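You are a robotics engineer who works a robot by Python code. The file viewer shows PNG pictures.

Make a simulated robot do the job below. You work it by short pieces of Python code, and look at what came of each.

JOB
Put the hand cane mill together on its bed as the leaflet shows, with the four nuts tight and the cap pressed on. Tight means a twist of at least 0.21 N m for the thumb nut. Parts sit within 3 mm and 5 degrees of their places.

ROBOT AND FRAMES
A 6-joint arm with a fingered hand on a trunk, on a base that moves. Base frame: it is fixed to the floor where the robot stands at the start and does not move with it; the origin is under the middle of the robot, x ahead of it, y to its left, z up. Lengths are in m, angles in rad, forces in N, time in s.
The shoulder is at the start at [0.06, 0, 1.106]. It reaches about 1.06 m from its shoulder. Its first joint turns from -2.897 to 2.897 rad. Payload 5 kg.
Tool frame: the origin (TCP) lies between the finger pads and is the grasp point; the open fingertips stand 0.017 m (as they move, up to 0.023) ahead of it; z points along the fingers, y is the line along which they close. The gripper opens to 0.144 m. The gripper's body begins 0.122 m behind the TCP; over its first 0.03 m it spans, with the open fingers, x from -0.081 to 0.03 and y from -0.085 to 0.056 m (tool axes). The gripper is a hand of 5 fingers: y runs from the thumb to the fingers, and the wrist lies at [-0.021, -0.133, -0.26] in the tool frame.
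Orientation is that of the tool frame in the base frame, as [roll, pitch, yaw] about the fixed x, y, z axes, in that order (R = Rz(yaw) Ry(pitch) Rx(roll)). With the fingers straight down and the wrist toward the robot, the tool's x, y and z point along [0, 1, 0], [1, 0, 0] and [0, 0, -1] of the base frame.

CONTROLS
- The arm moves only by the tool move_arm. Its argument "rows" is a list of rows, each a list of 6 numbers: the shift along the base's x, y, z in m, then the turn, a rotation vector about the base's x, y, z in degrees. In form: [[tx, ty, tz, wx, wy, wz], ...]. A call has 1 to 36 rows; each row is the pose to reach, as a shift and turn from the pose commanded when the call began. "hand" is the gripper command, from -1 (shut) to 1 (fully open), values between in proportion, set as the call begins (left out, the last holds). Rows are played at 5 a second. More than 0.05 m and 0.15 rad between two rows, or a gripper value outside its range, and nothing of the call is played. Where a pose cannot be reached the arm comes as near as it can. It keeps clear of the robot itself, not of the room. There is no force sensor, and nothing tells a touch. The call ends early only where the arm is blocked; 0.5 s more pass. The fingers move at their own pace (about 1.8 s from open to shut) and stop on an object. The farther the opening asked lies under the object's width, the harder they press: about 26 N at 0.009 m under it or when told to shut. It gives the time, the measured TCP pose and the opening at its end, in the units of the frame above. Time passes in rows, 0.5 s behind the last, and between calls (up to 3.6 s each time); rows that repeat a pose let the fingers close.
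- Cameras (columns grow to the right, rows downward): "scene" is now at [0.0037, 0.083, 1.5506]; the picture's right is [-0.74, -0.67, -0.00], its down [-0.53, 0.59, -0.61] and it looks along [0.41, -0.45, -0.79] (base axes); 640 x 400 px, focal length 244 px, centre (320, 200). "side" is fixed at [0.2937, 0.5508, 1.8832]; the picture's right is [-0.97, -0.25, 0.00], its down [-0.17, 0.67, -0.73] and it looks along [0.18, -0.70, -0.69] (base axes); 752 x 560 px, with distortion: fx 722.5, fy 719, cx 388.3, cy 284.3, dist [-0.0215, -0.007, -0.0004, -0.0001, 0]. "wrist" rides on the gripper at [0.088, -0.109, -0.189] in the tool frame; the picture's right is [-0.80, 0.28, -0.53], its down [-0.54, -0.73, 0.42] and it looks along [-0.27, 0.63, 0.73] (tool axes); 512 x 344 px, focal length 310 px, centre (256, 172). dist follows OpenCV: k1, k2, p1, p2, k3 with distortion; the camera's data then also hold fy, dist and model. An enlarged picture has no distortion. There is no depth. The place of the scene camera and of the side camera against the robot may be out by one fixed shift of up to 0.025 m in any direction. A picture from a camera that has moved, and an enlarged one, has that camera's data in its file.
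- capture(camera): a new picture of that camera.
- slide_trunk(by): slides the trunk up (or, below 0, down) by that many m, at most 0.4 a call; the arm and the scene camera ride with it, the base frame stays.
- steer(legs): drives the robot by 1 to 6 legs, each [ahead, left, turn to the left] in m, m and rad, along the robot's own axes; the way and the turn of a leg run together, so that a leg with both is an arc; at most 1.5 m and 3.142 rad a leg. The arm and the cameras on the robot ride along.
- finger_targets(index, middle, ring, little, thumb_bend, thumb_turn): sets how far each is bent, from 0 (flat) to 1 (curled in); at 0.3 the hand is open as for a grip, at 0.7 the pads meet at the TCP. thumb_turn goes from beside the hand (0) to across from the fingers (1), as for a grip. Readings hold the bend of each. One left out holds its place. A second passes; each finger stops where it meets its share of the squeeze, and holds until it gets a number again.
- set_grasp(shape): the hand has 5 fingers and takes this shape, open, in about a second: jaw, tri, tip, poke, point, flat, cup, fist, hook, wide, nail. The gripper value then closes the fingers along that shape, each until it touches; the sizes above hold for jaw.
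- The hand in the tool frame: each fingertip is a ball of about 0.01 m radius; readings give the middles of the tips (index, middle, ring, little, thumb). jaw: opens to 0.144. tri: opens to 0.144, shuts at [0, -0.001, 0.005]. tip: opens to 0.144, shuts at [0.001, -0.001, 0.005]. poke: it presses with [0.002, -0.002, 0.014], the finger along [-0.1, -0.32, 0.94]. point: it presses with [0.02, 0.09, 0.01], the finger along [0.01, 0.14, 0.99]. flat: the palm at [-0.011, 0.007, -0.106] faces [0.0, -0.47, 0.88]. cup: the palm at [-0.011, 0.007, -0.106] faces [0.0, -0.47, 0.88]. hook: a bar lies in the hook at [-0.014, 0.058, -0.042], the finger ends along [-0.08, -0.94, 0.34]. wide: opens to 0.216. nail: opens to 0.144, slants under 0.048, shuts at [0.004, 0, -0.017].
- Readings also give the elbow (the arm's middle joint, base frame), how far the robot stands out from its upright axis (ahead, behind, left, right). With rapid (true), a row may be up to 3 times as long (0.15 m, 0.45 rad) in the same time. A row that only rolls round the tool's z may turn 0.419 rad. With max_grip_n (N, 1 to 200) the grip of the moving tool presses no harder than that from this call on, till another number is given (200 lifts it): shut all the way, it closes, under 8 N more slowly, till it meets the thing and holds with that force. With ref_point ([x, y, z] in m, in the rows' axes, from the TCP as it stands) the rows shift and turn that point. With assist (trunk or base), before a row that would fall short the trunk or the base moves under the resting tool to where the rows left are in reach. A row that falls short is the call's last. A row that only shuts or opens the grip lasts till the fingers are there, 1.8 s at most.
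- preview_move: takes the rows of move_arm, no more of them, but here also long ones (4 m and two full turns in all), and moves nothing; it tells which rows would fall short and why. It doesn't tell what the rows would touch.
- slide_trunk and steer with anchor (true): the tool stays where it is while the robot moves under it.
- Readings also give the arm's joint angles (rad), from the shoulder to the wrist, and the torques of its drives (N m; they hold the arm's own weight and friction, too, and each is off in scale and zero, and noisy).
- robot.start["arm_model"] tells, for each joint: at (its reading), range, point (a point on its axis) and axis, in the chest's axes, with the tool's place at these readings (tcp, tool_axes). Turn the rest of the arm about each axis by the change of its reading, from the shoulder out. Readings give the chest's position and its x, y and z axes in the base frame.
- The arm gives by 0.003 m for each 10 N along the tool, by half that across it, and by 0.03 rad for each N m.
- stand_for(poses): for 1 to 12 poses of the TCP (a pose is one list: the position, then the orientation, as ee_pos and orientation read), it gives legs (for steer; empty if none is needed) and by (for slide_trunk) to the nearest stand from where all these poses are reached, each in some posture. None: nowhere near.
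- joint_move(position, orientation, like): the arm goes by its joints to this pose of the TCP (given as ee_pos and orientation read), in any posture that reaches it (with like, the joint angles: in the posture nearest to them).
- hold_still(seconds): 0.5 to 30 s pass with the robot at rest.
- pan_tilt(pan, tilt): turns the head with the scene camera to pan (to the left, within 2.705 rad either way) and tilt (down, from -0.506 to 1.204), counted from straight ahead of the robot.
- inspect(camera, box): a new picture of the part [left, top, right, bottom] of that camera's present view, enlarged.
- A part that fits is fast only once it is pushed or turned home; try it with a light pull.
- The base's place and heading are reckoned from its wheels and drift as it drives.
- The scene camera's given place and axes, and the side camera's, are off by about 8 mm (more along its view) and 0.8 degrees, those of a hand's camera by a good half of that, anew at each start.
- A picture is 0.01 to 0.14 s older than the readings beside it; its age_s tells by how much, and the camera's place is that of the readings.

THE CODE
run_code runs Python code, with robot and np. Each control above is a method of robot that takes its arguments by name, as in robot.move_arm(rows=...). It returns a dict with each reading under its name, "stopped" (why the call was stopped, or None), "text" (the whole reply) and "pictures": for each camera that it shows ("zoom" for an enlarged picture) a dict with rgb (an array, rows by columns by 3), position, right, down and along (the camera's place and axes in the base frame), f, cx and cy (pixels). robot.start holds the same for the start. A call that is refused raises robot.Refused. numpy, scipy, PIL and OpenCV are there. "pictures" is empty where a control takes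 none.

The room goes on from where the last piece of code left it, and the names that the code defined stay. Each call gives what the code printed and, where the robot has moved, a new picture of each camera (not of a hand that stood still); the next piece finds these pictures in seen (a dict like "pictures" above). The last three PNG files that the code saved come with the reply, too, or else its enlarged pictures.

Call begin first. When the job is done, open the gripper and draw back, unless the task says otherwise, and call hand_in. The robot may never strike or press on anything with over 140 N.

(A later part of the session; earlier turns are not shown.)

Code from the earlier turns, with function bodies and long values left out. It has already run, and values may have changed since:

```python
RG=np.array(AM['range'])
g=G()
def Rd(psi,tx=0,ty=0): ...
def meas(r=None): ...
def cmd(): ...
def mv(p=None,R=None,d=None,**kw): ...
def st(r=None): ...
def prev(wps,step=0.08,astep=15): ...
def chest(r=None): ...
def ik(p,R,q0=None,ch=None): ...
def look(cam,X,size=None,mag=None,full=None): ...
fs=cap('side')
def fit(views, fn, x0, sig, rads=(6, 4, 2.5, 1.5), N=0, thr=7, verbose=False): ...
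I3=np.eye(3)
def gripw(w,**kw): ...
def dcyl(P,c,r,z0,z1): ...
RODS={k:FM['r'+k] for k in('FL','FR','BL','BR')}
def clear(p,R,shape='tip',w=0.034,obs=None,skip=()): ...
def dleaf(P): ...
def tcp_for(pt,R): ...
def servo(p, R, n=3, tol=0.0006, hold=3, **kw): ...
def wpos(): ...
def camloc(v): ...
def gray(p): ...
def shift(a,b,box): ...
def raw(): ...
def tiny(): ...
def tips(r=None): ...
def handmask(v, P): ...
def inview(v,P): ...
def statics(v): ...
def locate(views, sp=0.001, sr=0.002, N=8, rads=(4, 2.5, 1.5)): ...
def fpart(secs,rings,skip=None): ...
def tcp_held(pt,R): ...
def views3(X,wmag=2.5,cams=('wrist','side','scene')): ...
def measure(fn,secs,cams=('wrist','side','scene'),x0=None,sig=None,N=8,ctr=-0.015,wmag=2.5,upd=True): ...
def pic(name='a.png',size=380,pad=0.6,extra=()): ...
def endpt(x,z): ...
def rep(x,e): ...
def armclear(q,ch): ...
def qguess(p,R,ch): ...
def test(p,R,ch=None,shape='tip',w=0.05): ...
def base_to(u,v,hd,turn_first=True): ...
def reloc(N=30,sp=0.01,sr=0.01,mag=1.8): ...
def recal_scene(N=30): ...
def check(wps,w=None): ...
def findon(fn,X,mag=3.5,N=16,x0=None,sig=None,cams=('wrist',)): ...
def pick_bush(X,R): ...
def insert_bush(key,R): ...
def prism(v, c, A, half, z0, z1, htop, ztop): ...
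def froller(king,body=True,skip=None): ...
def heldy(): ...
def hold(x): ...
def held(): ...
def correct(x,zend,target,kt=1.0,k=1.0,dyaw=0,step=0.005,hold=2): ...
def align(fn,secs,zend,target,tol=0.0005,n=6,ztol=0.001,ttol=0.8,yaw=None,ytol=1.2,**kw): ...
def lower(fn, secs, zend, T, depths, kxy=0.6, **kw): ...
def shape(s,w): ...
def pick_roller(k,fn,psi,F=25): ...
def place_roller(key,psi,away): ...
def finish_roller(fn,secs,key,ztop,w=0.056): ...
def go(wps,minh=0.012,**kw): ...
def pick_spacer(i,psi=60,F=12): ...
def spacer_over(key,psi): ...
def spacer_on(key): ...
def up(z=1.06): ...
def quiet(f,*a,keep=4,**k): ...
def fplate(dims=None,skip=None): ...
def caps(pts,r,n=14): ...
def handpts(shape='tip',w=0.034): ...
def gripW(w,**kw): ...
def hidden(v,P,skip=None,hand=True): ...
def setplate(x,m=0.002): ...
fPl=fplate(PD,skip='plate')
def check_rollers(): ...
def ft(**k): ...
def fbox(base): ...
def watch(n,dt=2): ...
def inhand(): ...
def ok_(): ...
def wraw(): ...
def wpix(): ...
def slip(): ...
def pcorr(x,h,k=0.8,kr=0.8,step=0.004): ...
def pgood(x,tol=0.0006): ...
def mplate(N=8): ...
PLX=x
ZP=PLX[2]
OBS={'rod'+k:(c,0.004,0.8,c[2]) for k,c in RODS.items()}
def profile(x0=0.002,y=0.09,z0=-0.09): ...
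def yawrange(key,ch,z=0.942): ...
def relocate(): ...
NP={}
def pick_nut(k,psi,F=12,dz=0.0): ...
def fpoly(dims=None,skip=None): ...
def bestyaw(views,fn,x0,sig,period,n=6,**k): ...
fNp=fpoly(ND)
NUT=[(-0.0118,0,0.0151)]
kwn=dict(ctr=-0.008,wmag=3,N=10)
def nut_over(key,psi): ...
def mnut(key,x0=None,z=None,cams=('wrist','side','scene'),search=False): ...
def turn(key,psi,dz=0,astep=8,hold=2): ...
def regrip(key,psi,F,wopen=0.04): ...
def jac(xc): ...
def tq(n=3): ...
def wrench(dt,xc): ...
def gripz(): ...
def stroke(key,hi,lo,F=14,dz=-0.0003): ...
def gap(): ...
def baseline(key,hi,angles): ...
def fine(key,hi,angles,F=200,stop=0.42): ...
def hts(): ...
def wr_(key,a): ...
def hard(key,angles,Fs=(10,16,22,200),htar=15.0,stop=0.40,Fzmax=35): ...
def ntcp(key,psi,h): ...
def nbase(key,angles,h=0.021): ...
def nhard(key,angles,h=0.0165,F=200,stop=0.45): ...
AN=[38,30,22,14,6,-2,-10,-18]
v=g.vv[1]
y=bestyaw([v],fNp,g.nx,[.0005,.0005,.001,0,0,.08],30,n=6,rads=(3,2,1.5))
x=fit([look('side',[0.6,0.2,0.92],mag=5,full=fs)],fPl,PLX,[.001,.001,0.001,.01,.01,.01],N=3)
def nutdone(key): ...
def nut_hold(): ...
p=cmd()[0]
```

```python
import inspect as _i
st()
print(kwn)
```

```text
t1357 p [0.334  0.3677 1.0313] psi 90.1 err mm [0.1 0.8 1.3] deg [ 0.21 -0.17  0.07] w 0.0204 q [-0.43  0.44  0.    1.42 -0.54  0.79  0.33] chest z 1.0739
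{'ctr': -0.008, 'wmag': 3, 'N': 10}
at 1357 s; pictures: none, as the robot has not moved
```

```python
HB=0.0150
for key in ['BL','FL','BR']:
    print(key)
    for psi in range(130,-131,-15):
        p=[*RODS[key][:2],ZP+HB+0.0045]
        q,e=ik(p,Rd(psi),qguess(p,Rd(psi),chest()))
        sk=('rod'+key,)
        print(psi,'ik %.3f'%e,np.round(q,2),'open %.3f %s'%clear(p,psi,'tri',0.04,skip=sk),'shut %.3f %s'%clear(p,psi,'tri',0.02,skip=sk),'nail %.3f %s'%clear(ntcp(key,psi,0.0165),psi,'nail',0.03,skip=sk) if False else '', 'arm %.3f'%armclear(q,chest()))
print(RG)
```

```text
BL
130 ik 0.000 [ 0.07  0.28  0.    1.88  0.59  0.8  -1.62] open 0.021 shaftK shut 0.026 shaftK  arm 0.155
115 ik 0.000 [ 0.02  0.22  0.    1.97  0.58  0.57 -1.25] open 0.028 shaftL shut 0.032 lug0  arm 0.181
100 ik 0.000 [-0.04  0.17  0.    2.03  0.31  0.38 -0.66] open 0.030 shaftL shut 0.029 lug0  arm 0.210
85 ik 0.000 [-0.12  0.15  0.    2.05 -0.34  0.35  0.25] open 0.026 lug0 shut 0.024 lug0  arm 0.239
70 ik 0.000 [-0.2   0.17  0.    2.03 -0.81  0.51  0.89] open 0.019 lug0 shut 0.017 lug0  arm 0.266
55 ik 0.000 [-0.27  0.21  0.    1.98 -1.    0.73  1.2 ] open 0.009 lug0 shut 0.011 lug0  arm 0.291
40 ik 0.000 [-0.32  0.27  0.    1.9  -1.07  0.97  1.37] open 0.002 lug0 shut 0.007 lug0  arm 0.311
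25 ik 0.000 [-0.35  0.35  0.    1.79 -1.1   1.21  1.48] open -0.001 lug0 shut 0.007 lug0  arm 0.327
10 ik 0.000 [-0.36  0.43  0.    1.66 -1.1   1.44  1.57] open 0.001 lug0 shut 0.008 lug0  arm 0.338
-5 ik 0.000 [-0.36  0.53  0.    1.52 -1.11  1.67  1.63] open -0.001 lug0 shut 0.007 lug0  arm 0.342
-20 ik 0.000 [-0.34  0.62  0.    1.37 -1.12  1.89  1.69] open -0.001 lug0 shut 0.004 lug0  arm 0.339
-35 ik 0.000 [-0.31  0.71  0.    1.23 -1.14  2.1   1.74] open 0.005 lug0 shut 0.006 lug0  arm 0.327
-50 ik 0.000 [-0.27  0.79  0.    1.09 -1.16  2.31  1.79] open 0.013 shaftK shut 0.013 lug0  arm 0.310
-65 ik 0.000 [-0.23  0.86  0.    0.97 -1.17  2.5   1.86] open 0.019 shaftK shut 0.019 lug0  arm 0.288
-80 ik 0.000 [-0.18  0.91  0.    0.88 -1.15  2.64  1.96] open 0.024 shaftL shut 0.026 lug0  arm 0.265
-95 ik 0.170 [-0.3   0.57  0.    1.48 -0.51  1.67 -3.  ] open 0.024 shaftL shut 0.028 lug0  arm 0.308
-110 ik 0.128 [-0.2   0.64  0.    1.34 -0.4   1.81 -3.  ] open 0.023 lug0 shut 0.024 lug0  arm 0.269
-125 ik 0.080 [-0.11  0.7   0.    1.23 -0.32  1.93 -3.  ] open 0.017 lug0 shut 0.019 lug0  arm 0.227
FL
130 ik 0.000 [ 0.12 -0.02  0.    2.25  0.67  0.77 -1.74] open 0.031 shaftL shut 0.029 shaftL  arm 0.221
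115 ik 0.000 [ 0.06 -0.09  0.    2.33  0.67  0.55 -1.37] open 0.023 shaftL shut 0.022 shaftL  arm 0.251
100 ik 0.000 [-0.03 -0.14  0.    2.38  0.4   0.35 -0.74] open 0.014 shaftL shut 0.017 shaftL  arm 0.279
85 ik 0.000 [-0.13 -0.17  0.    2.4  -0.38  0.32  0.33] open 0.007 shaftL shut 0.013 shaftL  arm 0.305
70 ik 0.000 [-0.24 -0.15  0.    2.39 -0.89  0.5   1.01] open 0.004 shaftL shut 0.013 shaftL  arm 0.327
55 ik 0.000 [-0.33 -0.1   0.    2.34 -1.06  0.74  1.32] open 0.005 shaftL shut 0.013 shaftL  arm 0.344
40 ik 0.000 [-0.39 -0.03  0.    2.26 -1.11  0.97  1.49] open 0.004 shaftL shut 0.013 shaftL  arm 0.356
25 ik 0.000 [-0.43  0.06  0.    2.16 -1.11  1.19  1.62] open 0.003 shaftL shut 0.009 shaftL  arm 0.363
10 ik 0.000 [-0.44  0.15  0.    2.06 -1.09  1.38  1.71] open 0.008 shaftL shut 0.010 shaftL  arm 0.364
-5 ik 0.000 [-0.43  0.23  0.    1.94 -1.06  1.57  1.8 ] open 0.016 shaftL shut 0.016 shaftL  arm 0.360
-20 ik 0.000 [-0.4   0.32  0.    1.83 -1.03  1.74  1.88] open 0.025 shaftL shut 0.022 shaftL  arm 0.349
-35 ik 0.000 [-0.36  0.39  0.    1.73 -0.99  1.88  1.97] open 0.033 shaftL shut 0.028 shaftL  arm 0.334
-50 ik 0.000 [-0.31  0.45  0.    1.64 -0.94  2.01  2.07] open 0.036 shaftL shut 0.034 shaftL  arm 0.313
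-65 ik 0.000 [-0.26  0.49  0.    1.57 -0.88  2.11  2.19] open 0.029 shaftL shut 0.030 shaftL  arm 0.289
-80 ik 0.000 [-0.2   0.52  0.    1.52 -0.78  2.16  2.34] open 0.022 shaftL shut 0.025 shaftL  arm 0.261
-95 ik 0.145 [-0.34  0.36  0.    1.81 -0.48  1.62 -3.  ] open 0.014 shaftL shut 0.018 shaftL  arm 0.315
-110 ik 0.107 [-0.23  0.39  0.    1.72 -0.37  1.72 -3.  ] open 0.006 shaftL shut 0.014 shaftL  arm 0.267
-125 ik 0.065 [-0.11  0.42  0.    1.67 -0.27  1.79 -3.  ] open 0.004 shaftL shut 0.013 shaftL  arm 0.217
BR
130 ik 0.000 [ 0.34  0.39  0.    1.73  0.51  1.02 -1.87] open 0.002 lug4 shut 0.004 lug4  arm 0.106
115 ik 0.000 [ 0.31  0.31  0.    1.85  0.59  0.79 -1.59] open 0.011 lug4 shut 0.011 lug4  arm 0.119
100 ik 0.000 [ 0.26  0.24  0.    1.94  0.56  0.56 -1.21] open 0.020 lug4 shut 0.017 lug4  arm 0.134
85 ik 0.000 [ 0.19  0.2   0.    1.99  0.27  0.38 -0.59] open 0.018 leaf shut 0.018 leaf  arm 0.149
70 ik 0.000 [ 0.12  0.18  0.    2.01 -0.37  0.36  0.29] open 0.013 leaf shut 0.013 leaf  arm 0.165
55 ik 0.000 [ 0.04  0.2   0.    2.   -0.82  0.53  0.9 ] open 0.012 leaf shut 0.012 leaf  arm 0.179
40 ik 0.000 [-0.02  0.24  0.    1.94 -1.    0.75  1.2 ] open 0.016 shaftK shut 0.019 leaf  arm 0.192
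25 ik 0.000 [-0.07  0.3   0.    1.86 -1.07  0.99  1.36] open 0.011 lug4 shut 0.014 lug4  arm 0.202
10 ik 0.000 [-0.1   0.38  0.    1.74 -1.09  1.23  1.47] open 0.003 lug4 shut 0.009 lug4  arm 0.210
-5 ik 0.000 [-0.11  0.47  0.    1.61 -1.11  1.47  1.55] open -0.001 lug4 shut 0.007 lug4  arm 0.214
-20 ik 0.000 [-0.11  0.56  0.    1.47 -1.12  1.7   1.62] open 0.000 lug4 shut 0.009 lug4  arm 0.215
-35 ik 0.000 [-0.09  0.66  0.    1.31 -1.13  1.92  1.67] open 0.006 lug4 shut 0.011 lug4  arm 0.213
-50 ik 0.000 [-0.06  0.75  0.    1.16 -1.16  2.15  1.71] open 0.016 lug4 shut 0.017 lug4  arm 0.204
-65 ik 0.000 [-0.02  0.84  0.    1.01 -1.19  2.37  1.75] open 0.022 shaftK shut 0.022 shaftK  arm 0.190
-80 ik 0.000 [ 0.02  0.91  0.    0.88 -1.23  2.59  1.79] open 0.020 shaftK shut 0.020 shaftK  arm 0.171
-95 ik 0.000 [ 0.07  0.97  0.    0.78 -1.24  2.76  1.87] open 0.013 shaftK shut 0.013 shaftK  arm 0.151
-110 ik 0.170 [-0.04  0.6   0.    1.44 -0.5   1.68 -3.  ] open 0.016 shaftK shut 0.016 shaftK  arm 0.177
-125 ik 0.127 [ 0.05  0.67  0.    1.3  -0.4   1.83 -3.  ] open 0.013 shaftK shut 0.014 shaftK  arm 0.148
[[-2.8623  2.8623]
 [-1.4661  2.0595]
 [ 0.      0.    ]
 [ 0.0349  2.5656]
 [-2.8623  2.8623]
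 [-2.8623  2.8623]
 [-3.002   3.002 ]]
at 1357 s; pictures: none, as the robot has not moved
```

```python
for psi in (135,140,145,150):
    p=[*RODS['BL'][:2],ZP+HB+0.0045];print(psi,test(p,psi,shape='tri',w=0.04)[:3],clear(p,psi,'tri',0.04,skip=('rodBL',)))
nut_over('BL',120);pic()
```

```text
135 (array([ 0.08,  0.31,  0.  ,  1.84,  0.57,  0.87, -1.72]), np.float64(0.0), 'arm-leaf 0.147') (np.float64(0.018850511984895093), 'shaftK')
140 (array([ 0.09,  0.34,  0.  ,  1.81,  0.55,  0.95, -1.81]), np.float64(0.0), 'arm-leaf 0.140') (np.float64(0.0170688885749602), 'shaftK')
145 (array([ 0.1 ,  0.36,  0.  ,  1.77,  0.52,  1.03, -1.9 ]), np.float64(0.0), 'arm-leaf 0.134') (np.float64(0.015435028457464053), 'shaftK')
150 (array([ 0.1 ,  0.39,  0.  ,  1.72,  0.48,  1.11, -1.98]), np.float64(0.0), 'arm-leaf 0.129') (np.float64(0.015056554592089813), 'shaftK')
err mm [ 2.26 -0.19 12.51] tilt [1. 4.] ['wr', 'si', 'sc'] [0.49, 0.81, 0.83] w 0.0202
[(0.98, 42), (0.79, 471)]
at 1363 s; pictures: scene, wrist, side, a.png
```

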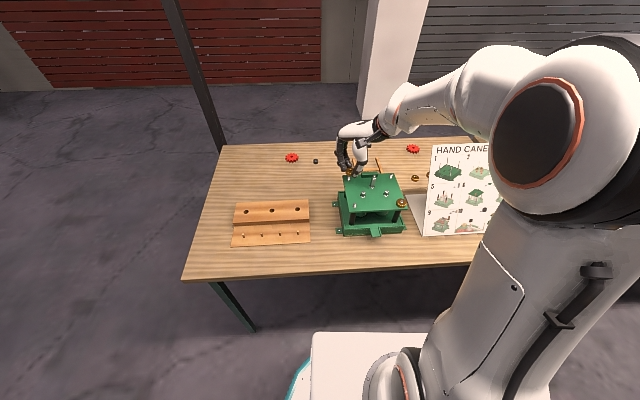

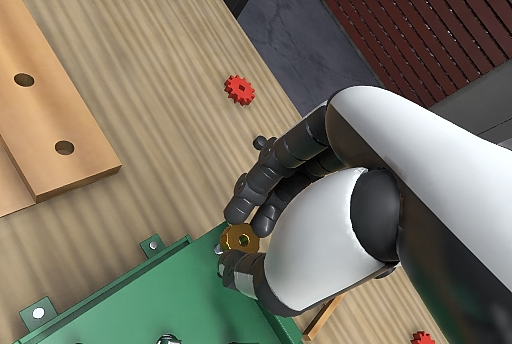

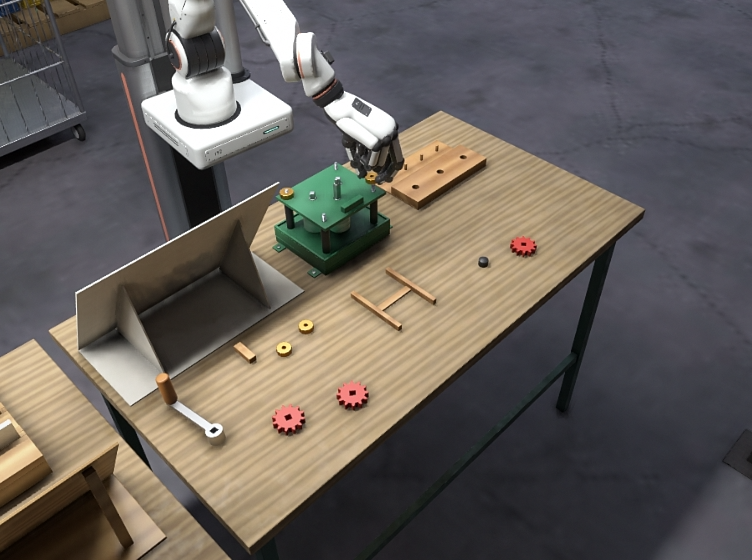

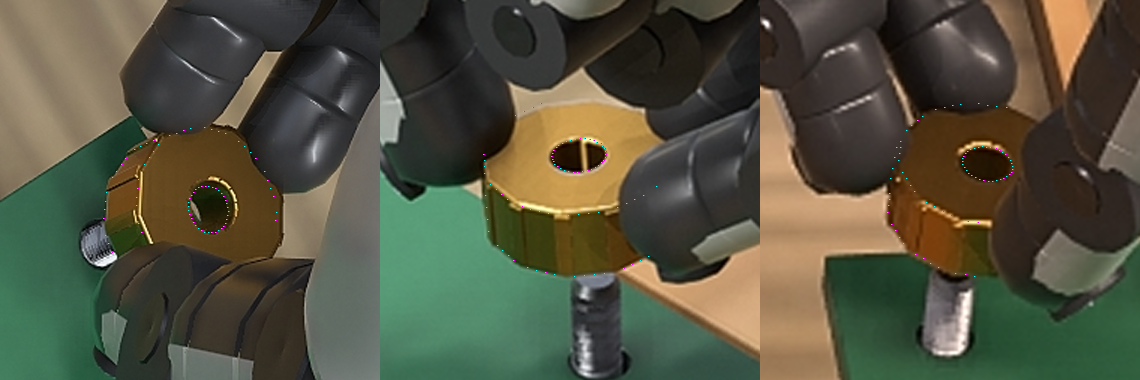

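```python
T=RODS['BL']
x,e=align(fNp,NUT,-0.0118,T+[0,0,0.0035],tol=0.0005,ttol=20,n=3,**kwn);print(g.lqs,np.degrees(x[3:]));pic()
```

```text
err mm [ 2.22 -0.2   8.99] tilt [1.2 4. ] ['wr', 'si', 'sc'] [0.54, 0.81, 0.84] w 0.0202
err mm [-2.    0.04 -0.71] tilt [2.  2.8] ['si'] [0.92] w 0.0202
err mm [ 0.3  -0.2   0.27] tilt [2.2 3.8] ['wr', 'si', 'sc'] [0.56, 0.86, 0.77] w 0.0202
[(0.86, 28), (0.84, 481)] [ 2.234   3.8188 33.958 ]
at 1364 s; pictures: scene, wrist, side, a.png
```

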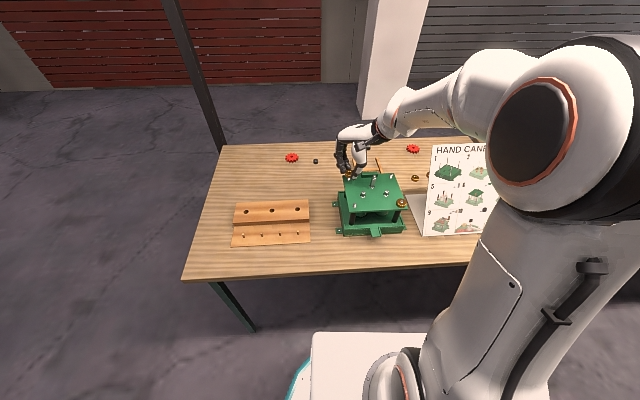

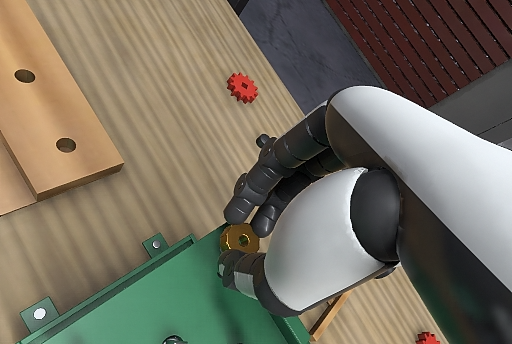

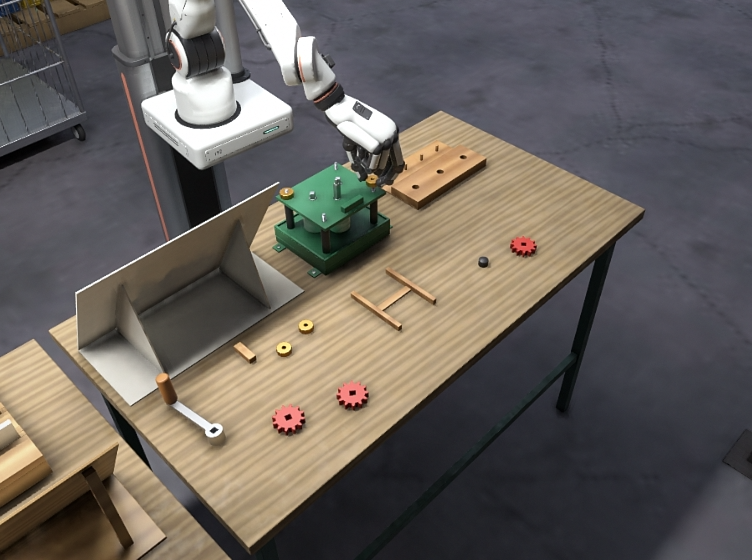

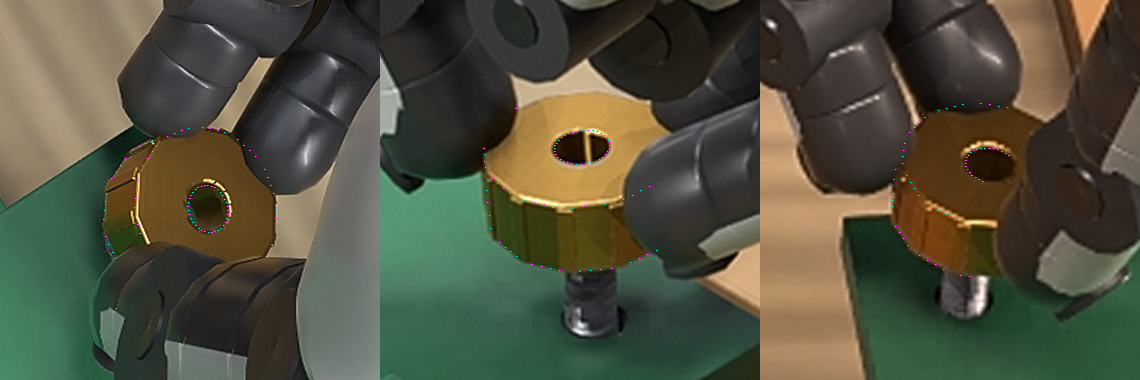

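```python
mv(d=[0,0,0.002],hold=0)
x,e=align(fNp,NUT,-0.0118,T+[0,0,0.0045],tol=0.0005,ttol=2.0,n=1,**kwn)
x,e=align(fNp,NUT,-0.0118,T+[0,0,0.0025],tol=0.0005,ttol=20,n=4,**kwn);print(g.lqs,np.degrees(x[3:]));pic()
```

```text
err mm [ 0.37  0.19 -0.23] tilt [2.9 3.7] ['si', 'sc'] [0.87, 0.87] w 0.0202
err mm [ 0.04 -0.41  1.28] tilt [ 0.2 -1. ] ['wr', 'si', 'sc'] [0.58, 0.83, 0.75] w 0.0202
err mm [ 0.06 -0.47  3.31] tilt [-0.1 -1. ] ['wr', 'si', 'sc'] [0.58, 0.81, 0.7] w 0.0202
err mm [ 0.5  -0.41 -0.65] tilt [-0.4 -2.4] ['wr', 'si', 'sc'] [0.51, 0.83, 0.68] w 0.0202
err mm [ 0.1   0.14 -0.04] tilt [ 0.5 -1.3] ['wr', 'si', 'sc'] [0.54, 0.8, 0.78] w 0.0202
[(0.69, 29), (0.86, 461)] [ 0.4639 -1.2961 34.1781]
at 1367 s; pictures: scene, wrist, side, a.png
```

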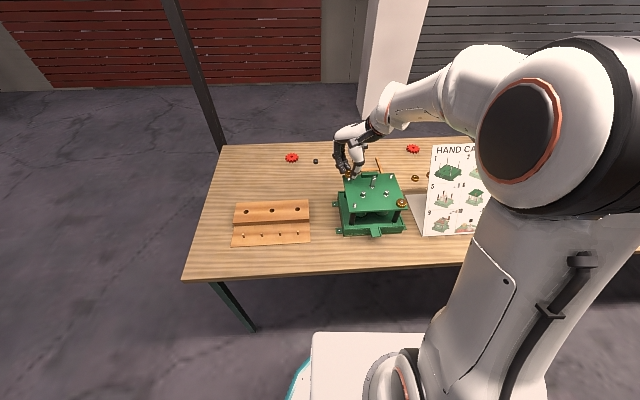

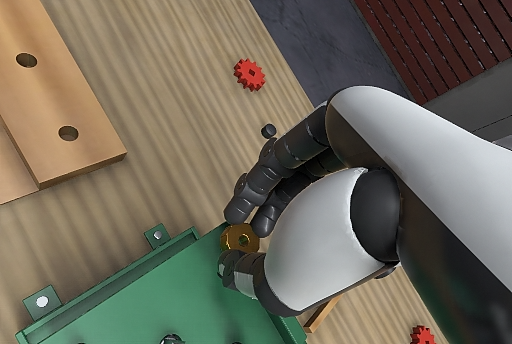

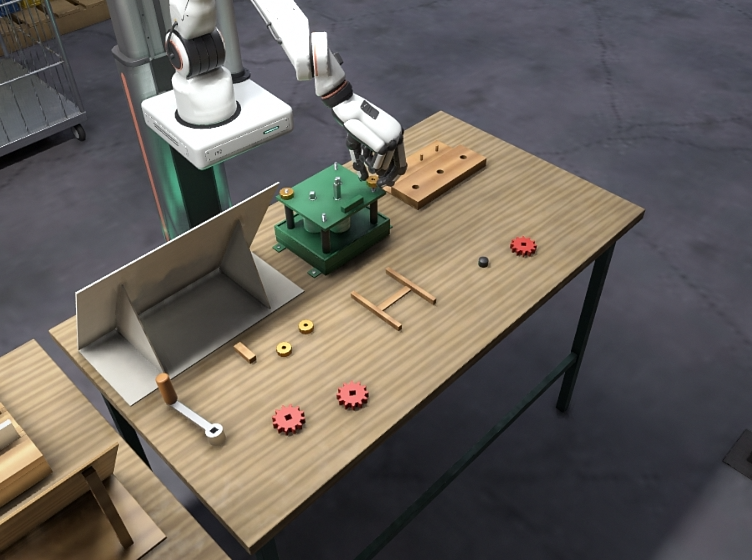

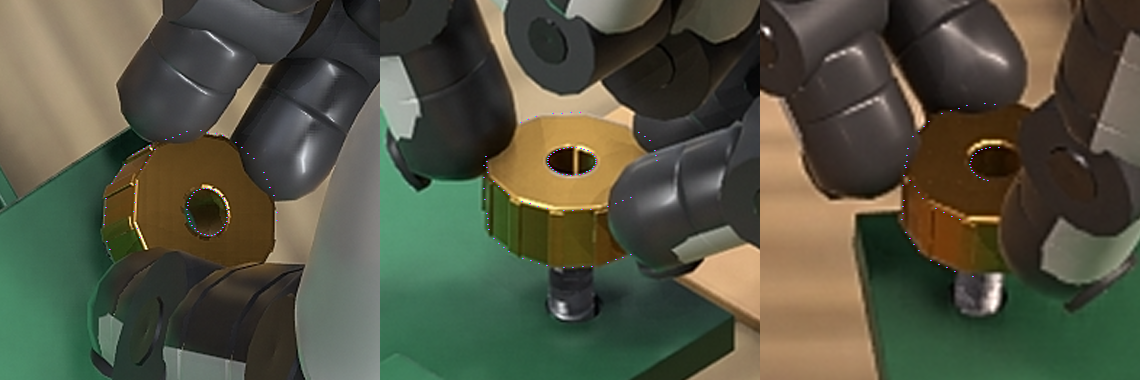

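```python
ok=lower(fNp,NUT,-0.0118,T,[0.002,0.005,0.008,0.011],**kwn);print(ok,(g.x[2]-0.0118-ZP)*1e3,np.round(hts(),1));st();pic()
```

```text
err mm [-0.42  0.13 -2.18] tilt [-0.   0.6] ['wr', 'si', 'sc'] [0.49, 0.79, 0.78] w 0.0202
err mm [-0.73  0.17 -3.94] tilt [-0.2  0.2] ['wr', 'si', 'sc'] [0.59, 0.83, 0.75] w 0.0202
err mm [ 0.12 -0.37 -7.69] tilt [-0.5  0.9] ['wr', 'si', 'sc'] [0.57, 0.85, 0.83] w 0.0202
err mm [ -0.07   0.16 -11.33] tilt [0.8 1.2] ['wr', 'si', 'sc'] [0.61, 0.84, 0.62] w 0.0201
True 5.1167377657102 [16.3 18.1 20.4]
t1371 p [0.5251 0.2596 0.949 ] psi 120.0 err mm [-0.4 -0.4  0.4] deg [ 0.09 -0.16  0.09] w 0.0201 q [-0.    0.25  0.    1.89  0.4   0.66 -1.2 ] chest z 1.0734
at 1371 s; pictures: scene, wrist, side, a.png
```

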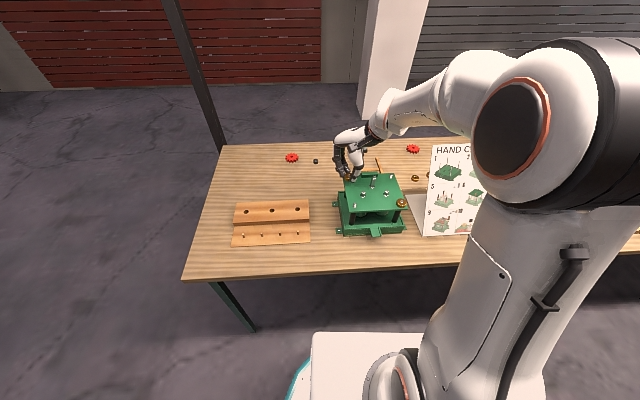

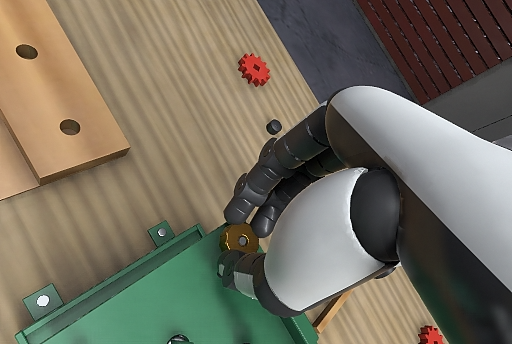

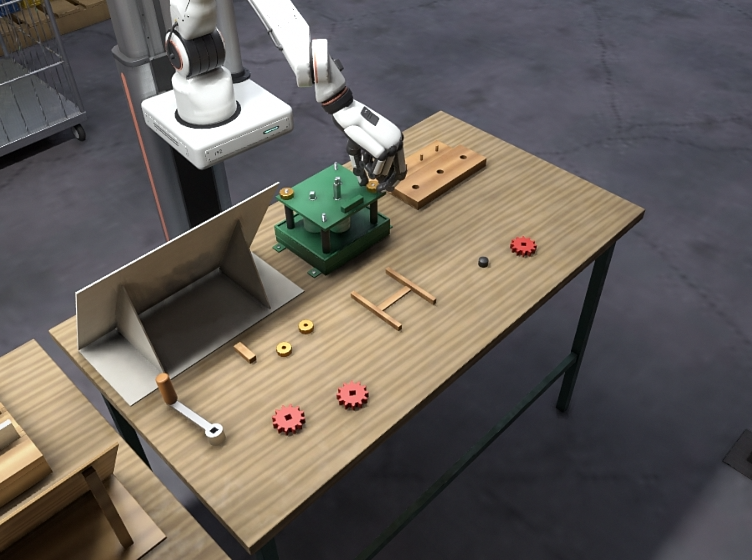

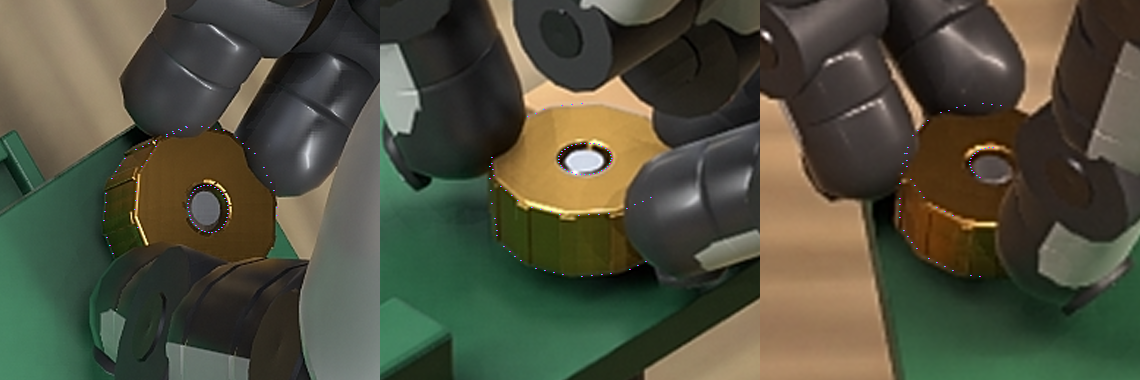

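```python
g.nx=g.x.copy();g.off[:2]=(cmd()[0]-meas()[0])[:2];print(g.off)
mv(d=[0,0,-0.0008],hold=1);mnut('BL')
turn('BL',62,dz=-0.0003);st();mnut('BL')
for i in range(2): stroke('BL',142,58)
pic()
```

```text
[ 0.0004  0.0004 -0.0006]
BL gap 4.87 mm, yaw 8.4, in hand 8.4 psi 120.0 ['si', 'sc'] [0.54, 0.81, 0.66] w 0.0201
t1374 p [0.5266 0.2635 0.9477] psi 61.9 err mm [0.  0.9 0.2] deg [ 0.2   0.02 -0.11] w 0.0203 q [-0.23  0.22  0.    1.92 -0.82  0.72  0.9 ] chest z 1.0734
BL gap 5.24 mm, yaw 8.5, in hand 6.6 psi 61.9 ['sc'] [0.44, 0.73] w 0.0203
w 0.0186 end [ 2.3 -0.6] thumb x -1.0 h [12.2 13.5 15. ] | BL gap 4.81 mm, yaw 20.3, in hand 22.2 psi 58.2 ['sc'] [0.52, 0.88] w 0.0192
w 0.0189 end [ 1.6 -0.5] thumb x -2.7 h [13.8 13.8 15.4] | BL gap 4.34 mm, yaw 0.3, in hand 2.2 psi 58.1 ['sc'] [0.5, 0.78] w 0.0184
at 1398 s; pictures: scene, wrist, side, a.png
```

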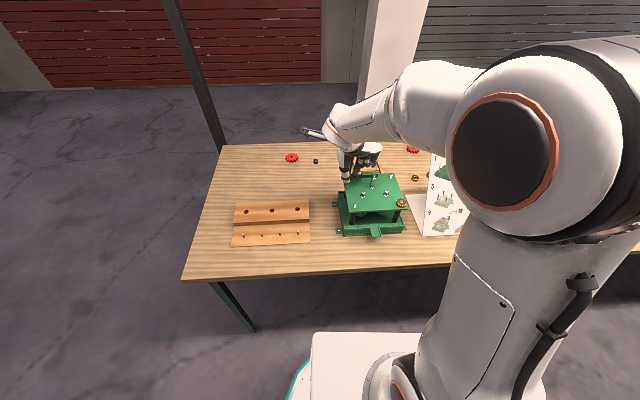

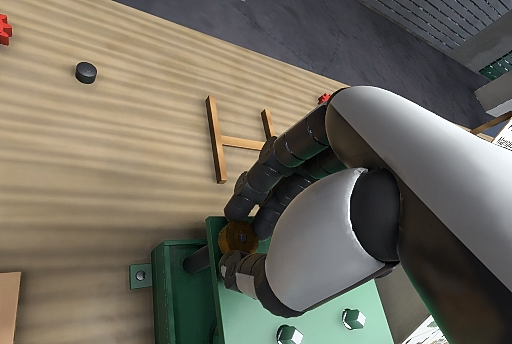

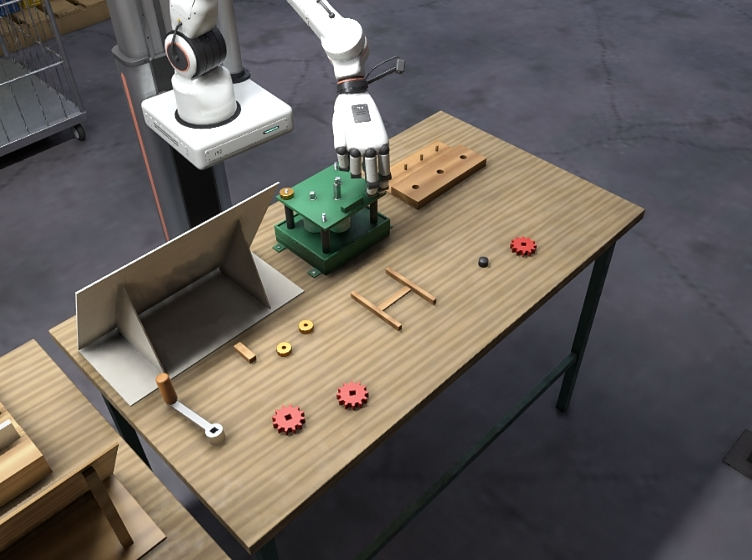

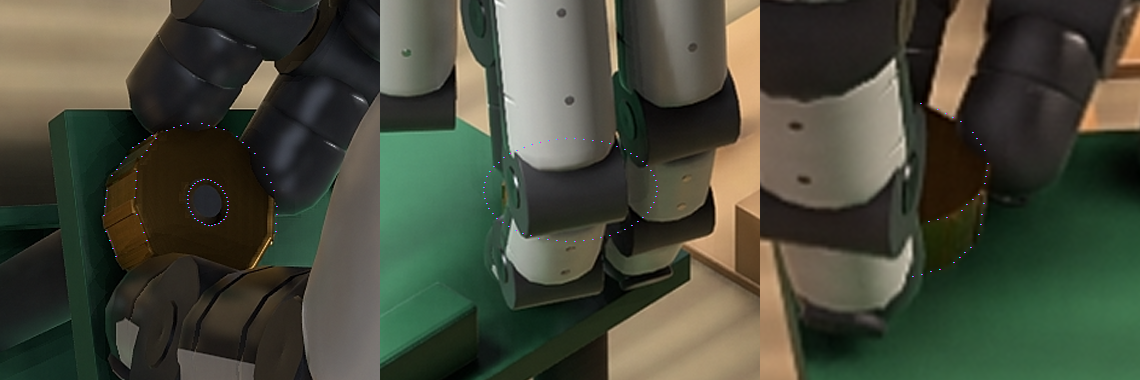

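```python
def stroke2(key,hi,lo,F=14,dz=-0.0003):
    e=regrip(key,hi,F);w=g.last['width'];mnut(key);turn(key,lo,dz=dz);T=RODS[key]
    print('   w %.4f->%.4f end %s thumb x %.1f h %s'%(w,g.last['width'],np.round((meas()[0]-[*T[:2],0])[:2]*1e3,1),1e3*g.last['fingertips'][4][0],np.round(hts(),1)))
for i in range(7): stroke2('BL',142,58)
pic()
```

```text
BL gap 4.16 mm, yaw 29.2, in hand 7.1 psi 142.1 ['si', 'sc'] [0.61, 0.81, 0.72] w 0.0191
   w 0.0191->0.0180 end [0.9 0.7] thumb x -1.2 h [13.6 12.5 15.6]
BL gap 3.87 mm, yaw 6.4, in hand 14.5 psi 141.9 ['si', 'sc'] [0.64, 0.77, 0.78] w 0.0185
   w 0.0185->0.0185 end [-1.2 -0.3] thumb x 0.2 h [13.7 14.2 15. ]
BL gap 3.53 mm, yaw 20.7, in hand 28.5 psi 142.2 ['si', 'sc'] [0.64, 0.79, 0.77] w 0.0216
   w 0.0216->0.0213 end [ 0.7 -1.2] thumb x -1.1 h [12.9 13.8 15.3]
BL gap 3.38 mm, yaw 0.9, in hand 8.8 psi 142.1 ['si', 'sc'] [0.59, 0.78, 0.75] w 0.0193
   w 0.0193->0.0184 end [ 0.7 -0.9] thumb x -1.6 h [12.9 14.4 15.2]
BL gap 3.02 mm, yaw 7.7, in hand 15.7 psi 142.0 ['si', 'sc'] [0.69, 0.71, 0.74] w 0.0182
   w 0.0182->0.0190 end [ 0.4 -0.9] thumb x -1.0 h [13.  14.8 15.4]
BL gap 2.77 mm, yaw 17.1, in hand 25.1 psi 142.0 ['si', 'sc'] [0.69, 0.66, 0.73] w 0.0201
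   w 0.0201->0.0210 end [ 0.2 -0.9] thumb x 1.1 h [14.2 14.  16. ]
BL gap 2.47 mm, yaw 20.4, in hand 28.4 psi 142.0 ['si', 'sc'] [0.65, 0.63, 0.68] w 0.0196
   w 0.0196->0.0179 end [-1.   0.4] thumb x -1.6 h [12.7 13.2 14.9]
at 1483 s; pictures: scene, wrist, side, a.png
```

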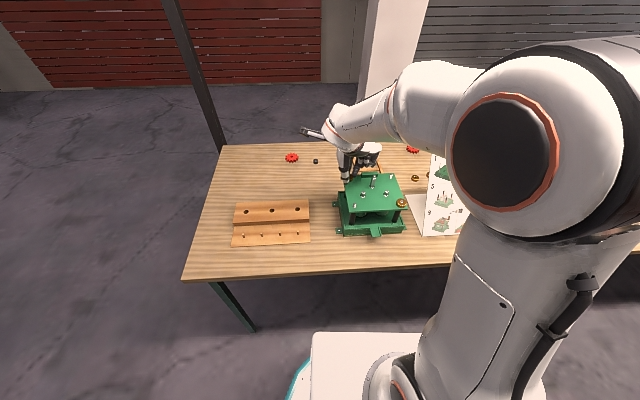

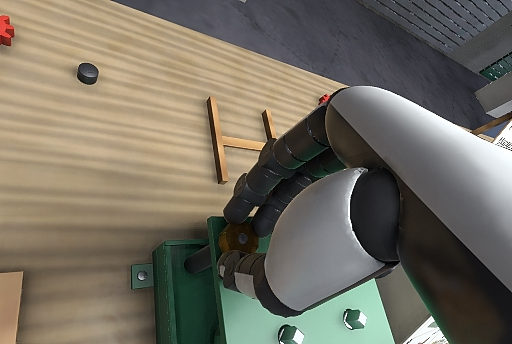

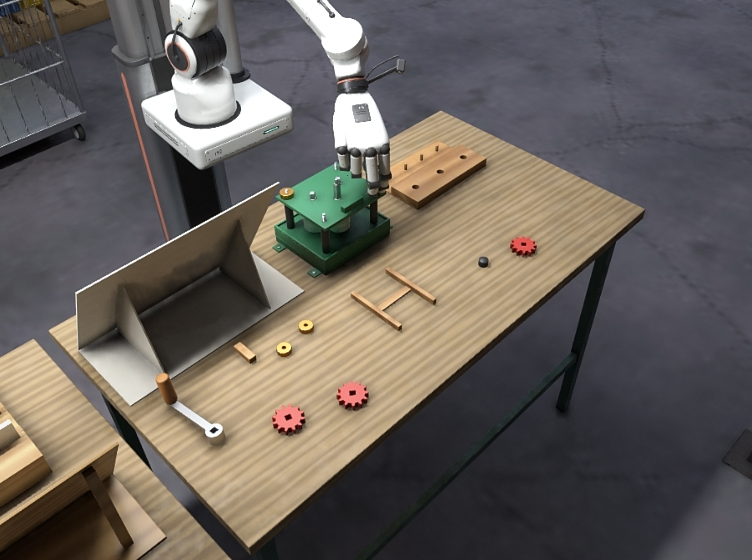

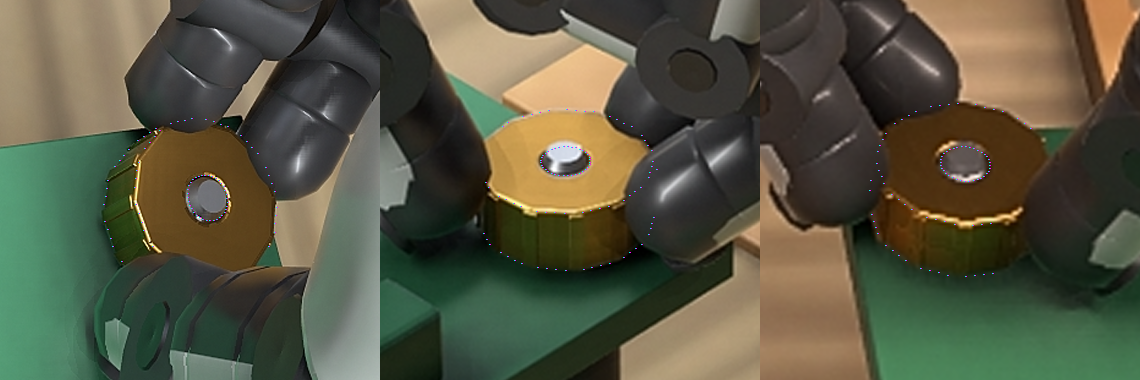

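```python
for i in range(7): stroke2('BL',142,58)
pic()
```

```text
BL gap 2.28 mm, yaw 4.1, in hand 12.0 psi 142.0 ['si', 'sc'] [0.63, 0.72, 0.73] w 0.0204
   w 0.0204->0.0178 end [ 0.7 -0.5] thumb x -1.4 h [14.4 15.6 16. ]
BL gap 2.04 mm, yaw 17.7, in hand 25.9 psi 141.9 ['si', 'sc'] [0.6, 0.76, 0.71] w 0.0176
   w 0.0176->0.0174 end [-1.5 -1.5] thumb x 0.1 h [12.1 13.2 13.6]
BL gap 1.77 mm, yaw 24.8, in hand 2.9 psi 142.0 ['si', 'sc'] [0.67, 0.68, 0.72] w 0.0204
   w 0.0204->0.0184 end [2.  0.3] thumb x -1.0 h [14.7 15.4 15.8]
BL gap 1.52 mm, yaw 1.2, in hand 9.1 psi 142.1 ['si', 'sc'] [0.61, 0.56, 0.69] w 0.0188
   w 0.0188->0.0190 end [1.4 0.1] thumb x -1.3 h [15.2 13.9 16.1]
BL gap 1.22 mm, yaw 8.7, in hand 16.3 psi 142.3 ['si', 'sc'] [0.56, 0.73, 0.66] w 0.0193
   w 0.0193->0.0204 end [-1.5 -0.4] thumb x -1.2 h [15.6 15.1 18.1]
BL gap 0.91 mm, yaw 22.9, in hand 1.1 psi 141.8 ['si', 'sc'] [0.52, 0.67, 0.73] w 0.0188
   w 0.0188->0.0188 end [-0.4 -1.2] thumb x -0.7 h [17.1 16.8 17.9]
BL gap 0.69 mm, yaw 3.8, in hand 11.6 psi 142.1 ['si', 'sc'] [0.62, 0.63, 0.71] w 0.0209
   w 0.0209->0.0211 end [ 0.5 -2.4] thumb x 0.0 h [15.  14.9 15.2]
at 1572 s; pictures: scene, wrist, side, a.png
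```

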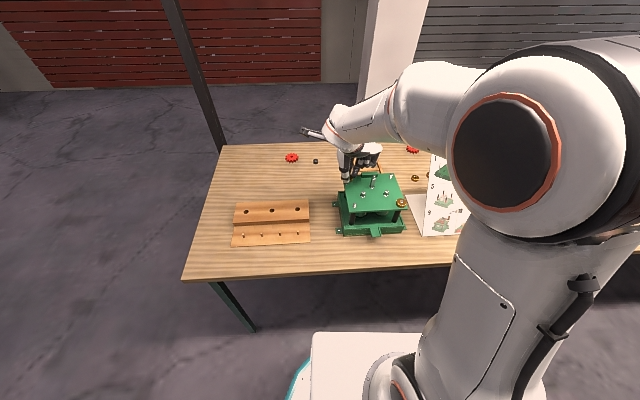

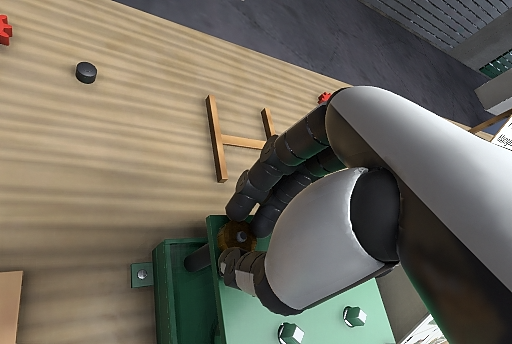

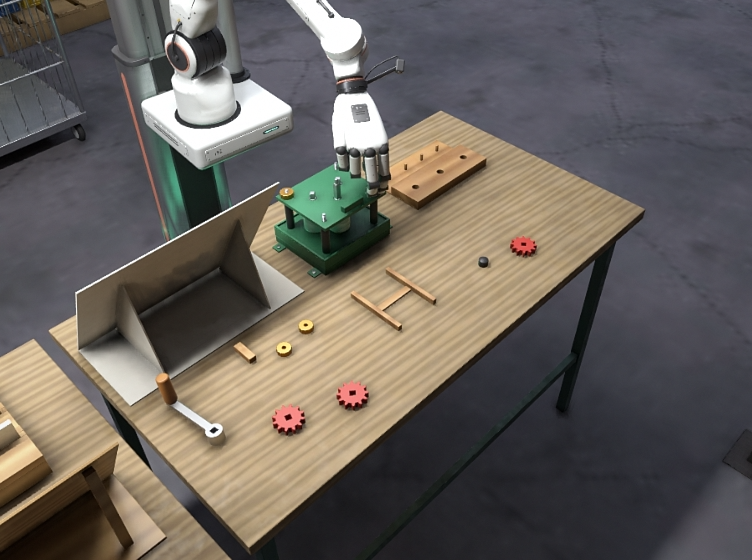

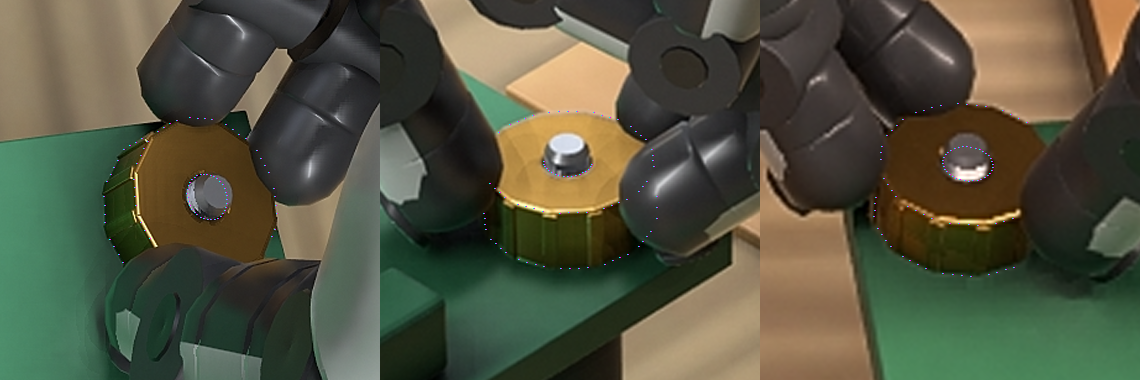

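```python
HB=0.0145
for i in range(3): stroke2('BL',142,58)
regrip('BL',142,14);mnut('BL');pic()
```

```text
BL gap 0.43 mm, yaw 12.2, in hand 20.2 psi 142.1 ['si', 'sc'] [0.63, 0.67, 0.77] w 0.0222
   w 0.0222->0.0203 end [ 0.1 -0.1] thumb x -2.0 h [12.5 12.4 14.9]
BL gap 0.20 mm, yaw 27.4, in hand 5.4 psi 142.0 ['si', 'sc'] [0.6, 0.72, 0.83] w 0.0206
   w 0.0206->0.0165 end [ 0.6 -0.8] thumb x -4.2 h [20.9 19.9 24. ]
BL gap 0.15 mm, yaw 1.8, in hand 9.9 psi 142.0 ['si', 'sc'] [0.64, 0.8, 0.78] w 0.0185
   w 0.0185->0.0191 end [0.7 0. ] thumb x -0.7 h [17.3 16.7 17. ]
BL gap 0.10 mm, yaw 0.9, in hand 9.0 psi 141.9 ['si', 'sc'] [0.58, 0.82, 0.78] w 0.0097
at 1619 s; pictures: scene, wrist, side, a.png
```

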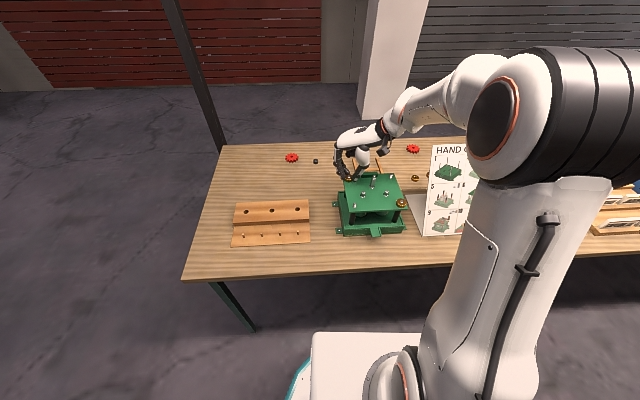

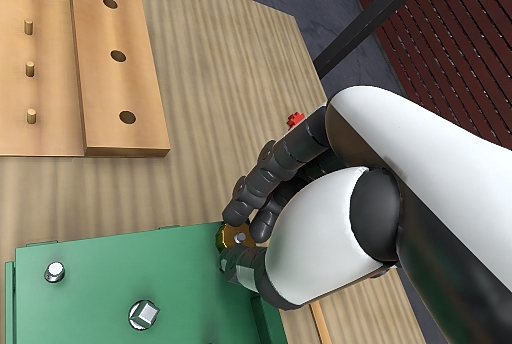

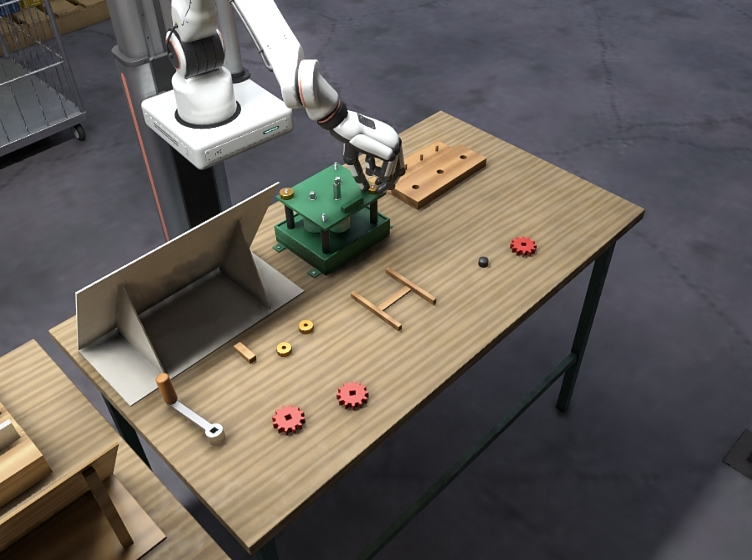

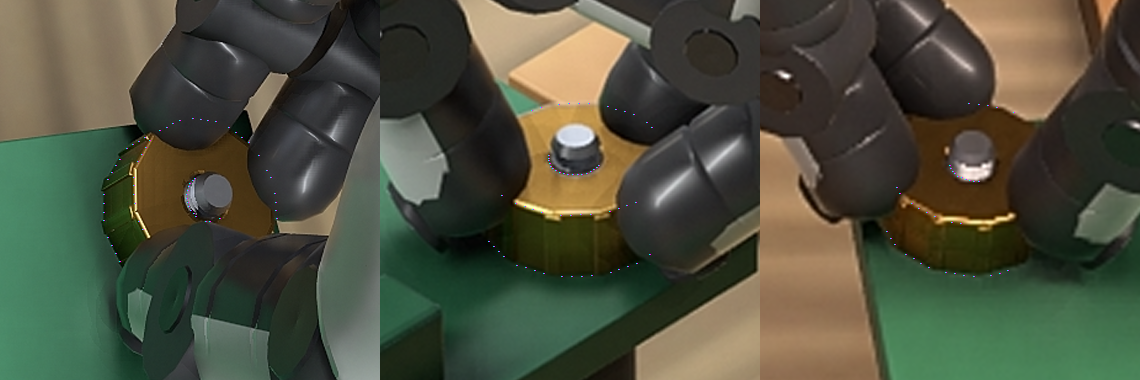

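```python
gripw(0.044,hold=5);mv(d=[0,0,0.045],step=0.01);mv(R=110)
g.last=robot.set_grasp(shape='nail');g.shape='tip';gripw(0.04)
print(np.round(np.array(g.last['fingertips'])*1e3,1));st()
```

```text
[[  1.5  30.5 -16.2]
 [-12.4  -5.3 -67.2]
 [-35.6  -9.8 -79.2]
 [-50.5 -11.6 -86.9]
 [  2.5 -31.3 -16.7]]
t1628 p [0.5274 0.2603 0.9876] psi 110.1 err mm [ 0.  -0.  -1.3] deg [0.1  0.16 0.06] w 0.041 q [-0.    0.15  0.    1.94  0.39  0.6  -0.99] chest z 1.074
at 1628 s; pictures: scene, wrist, side
```

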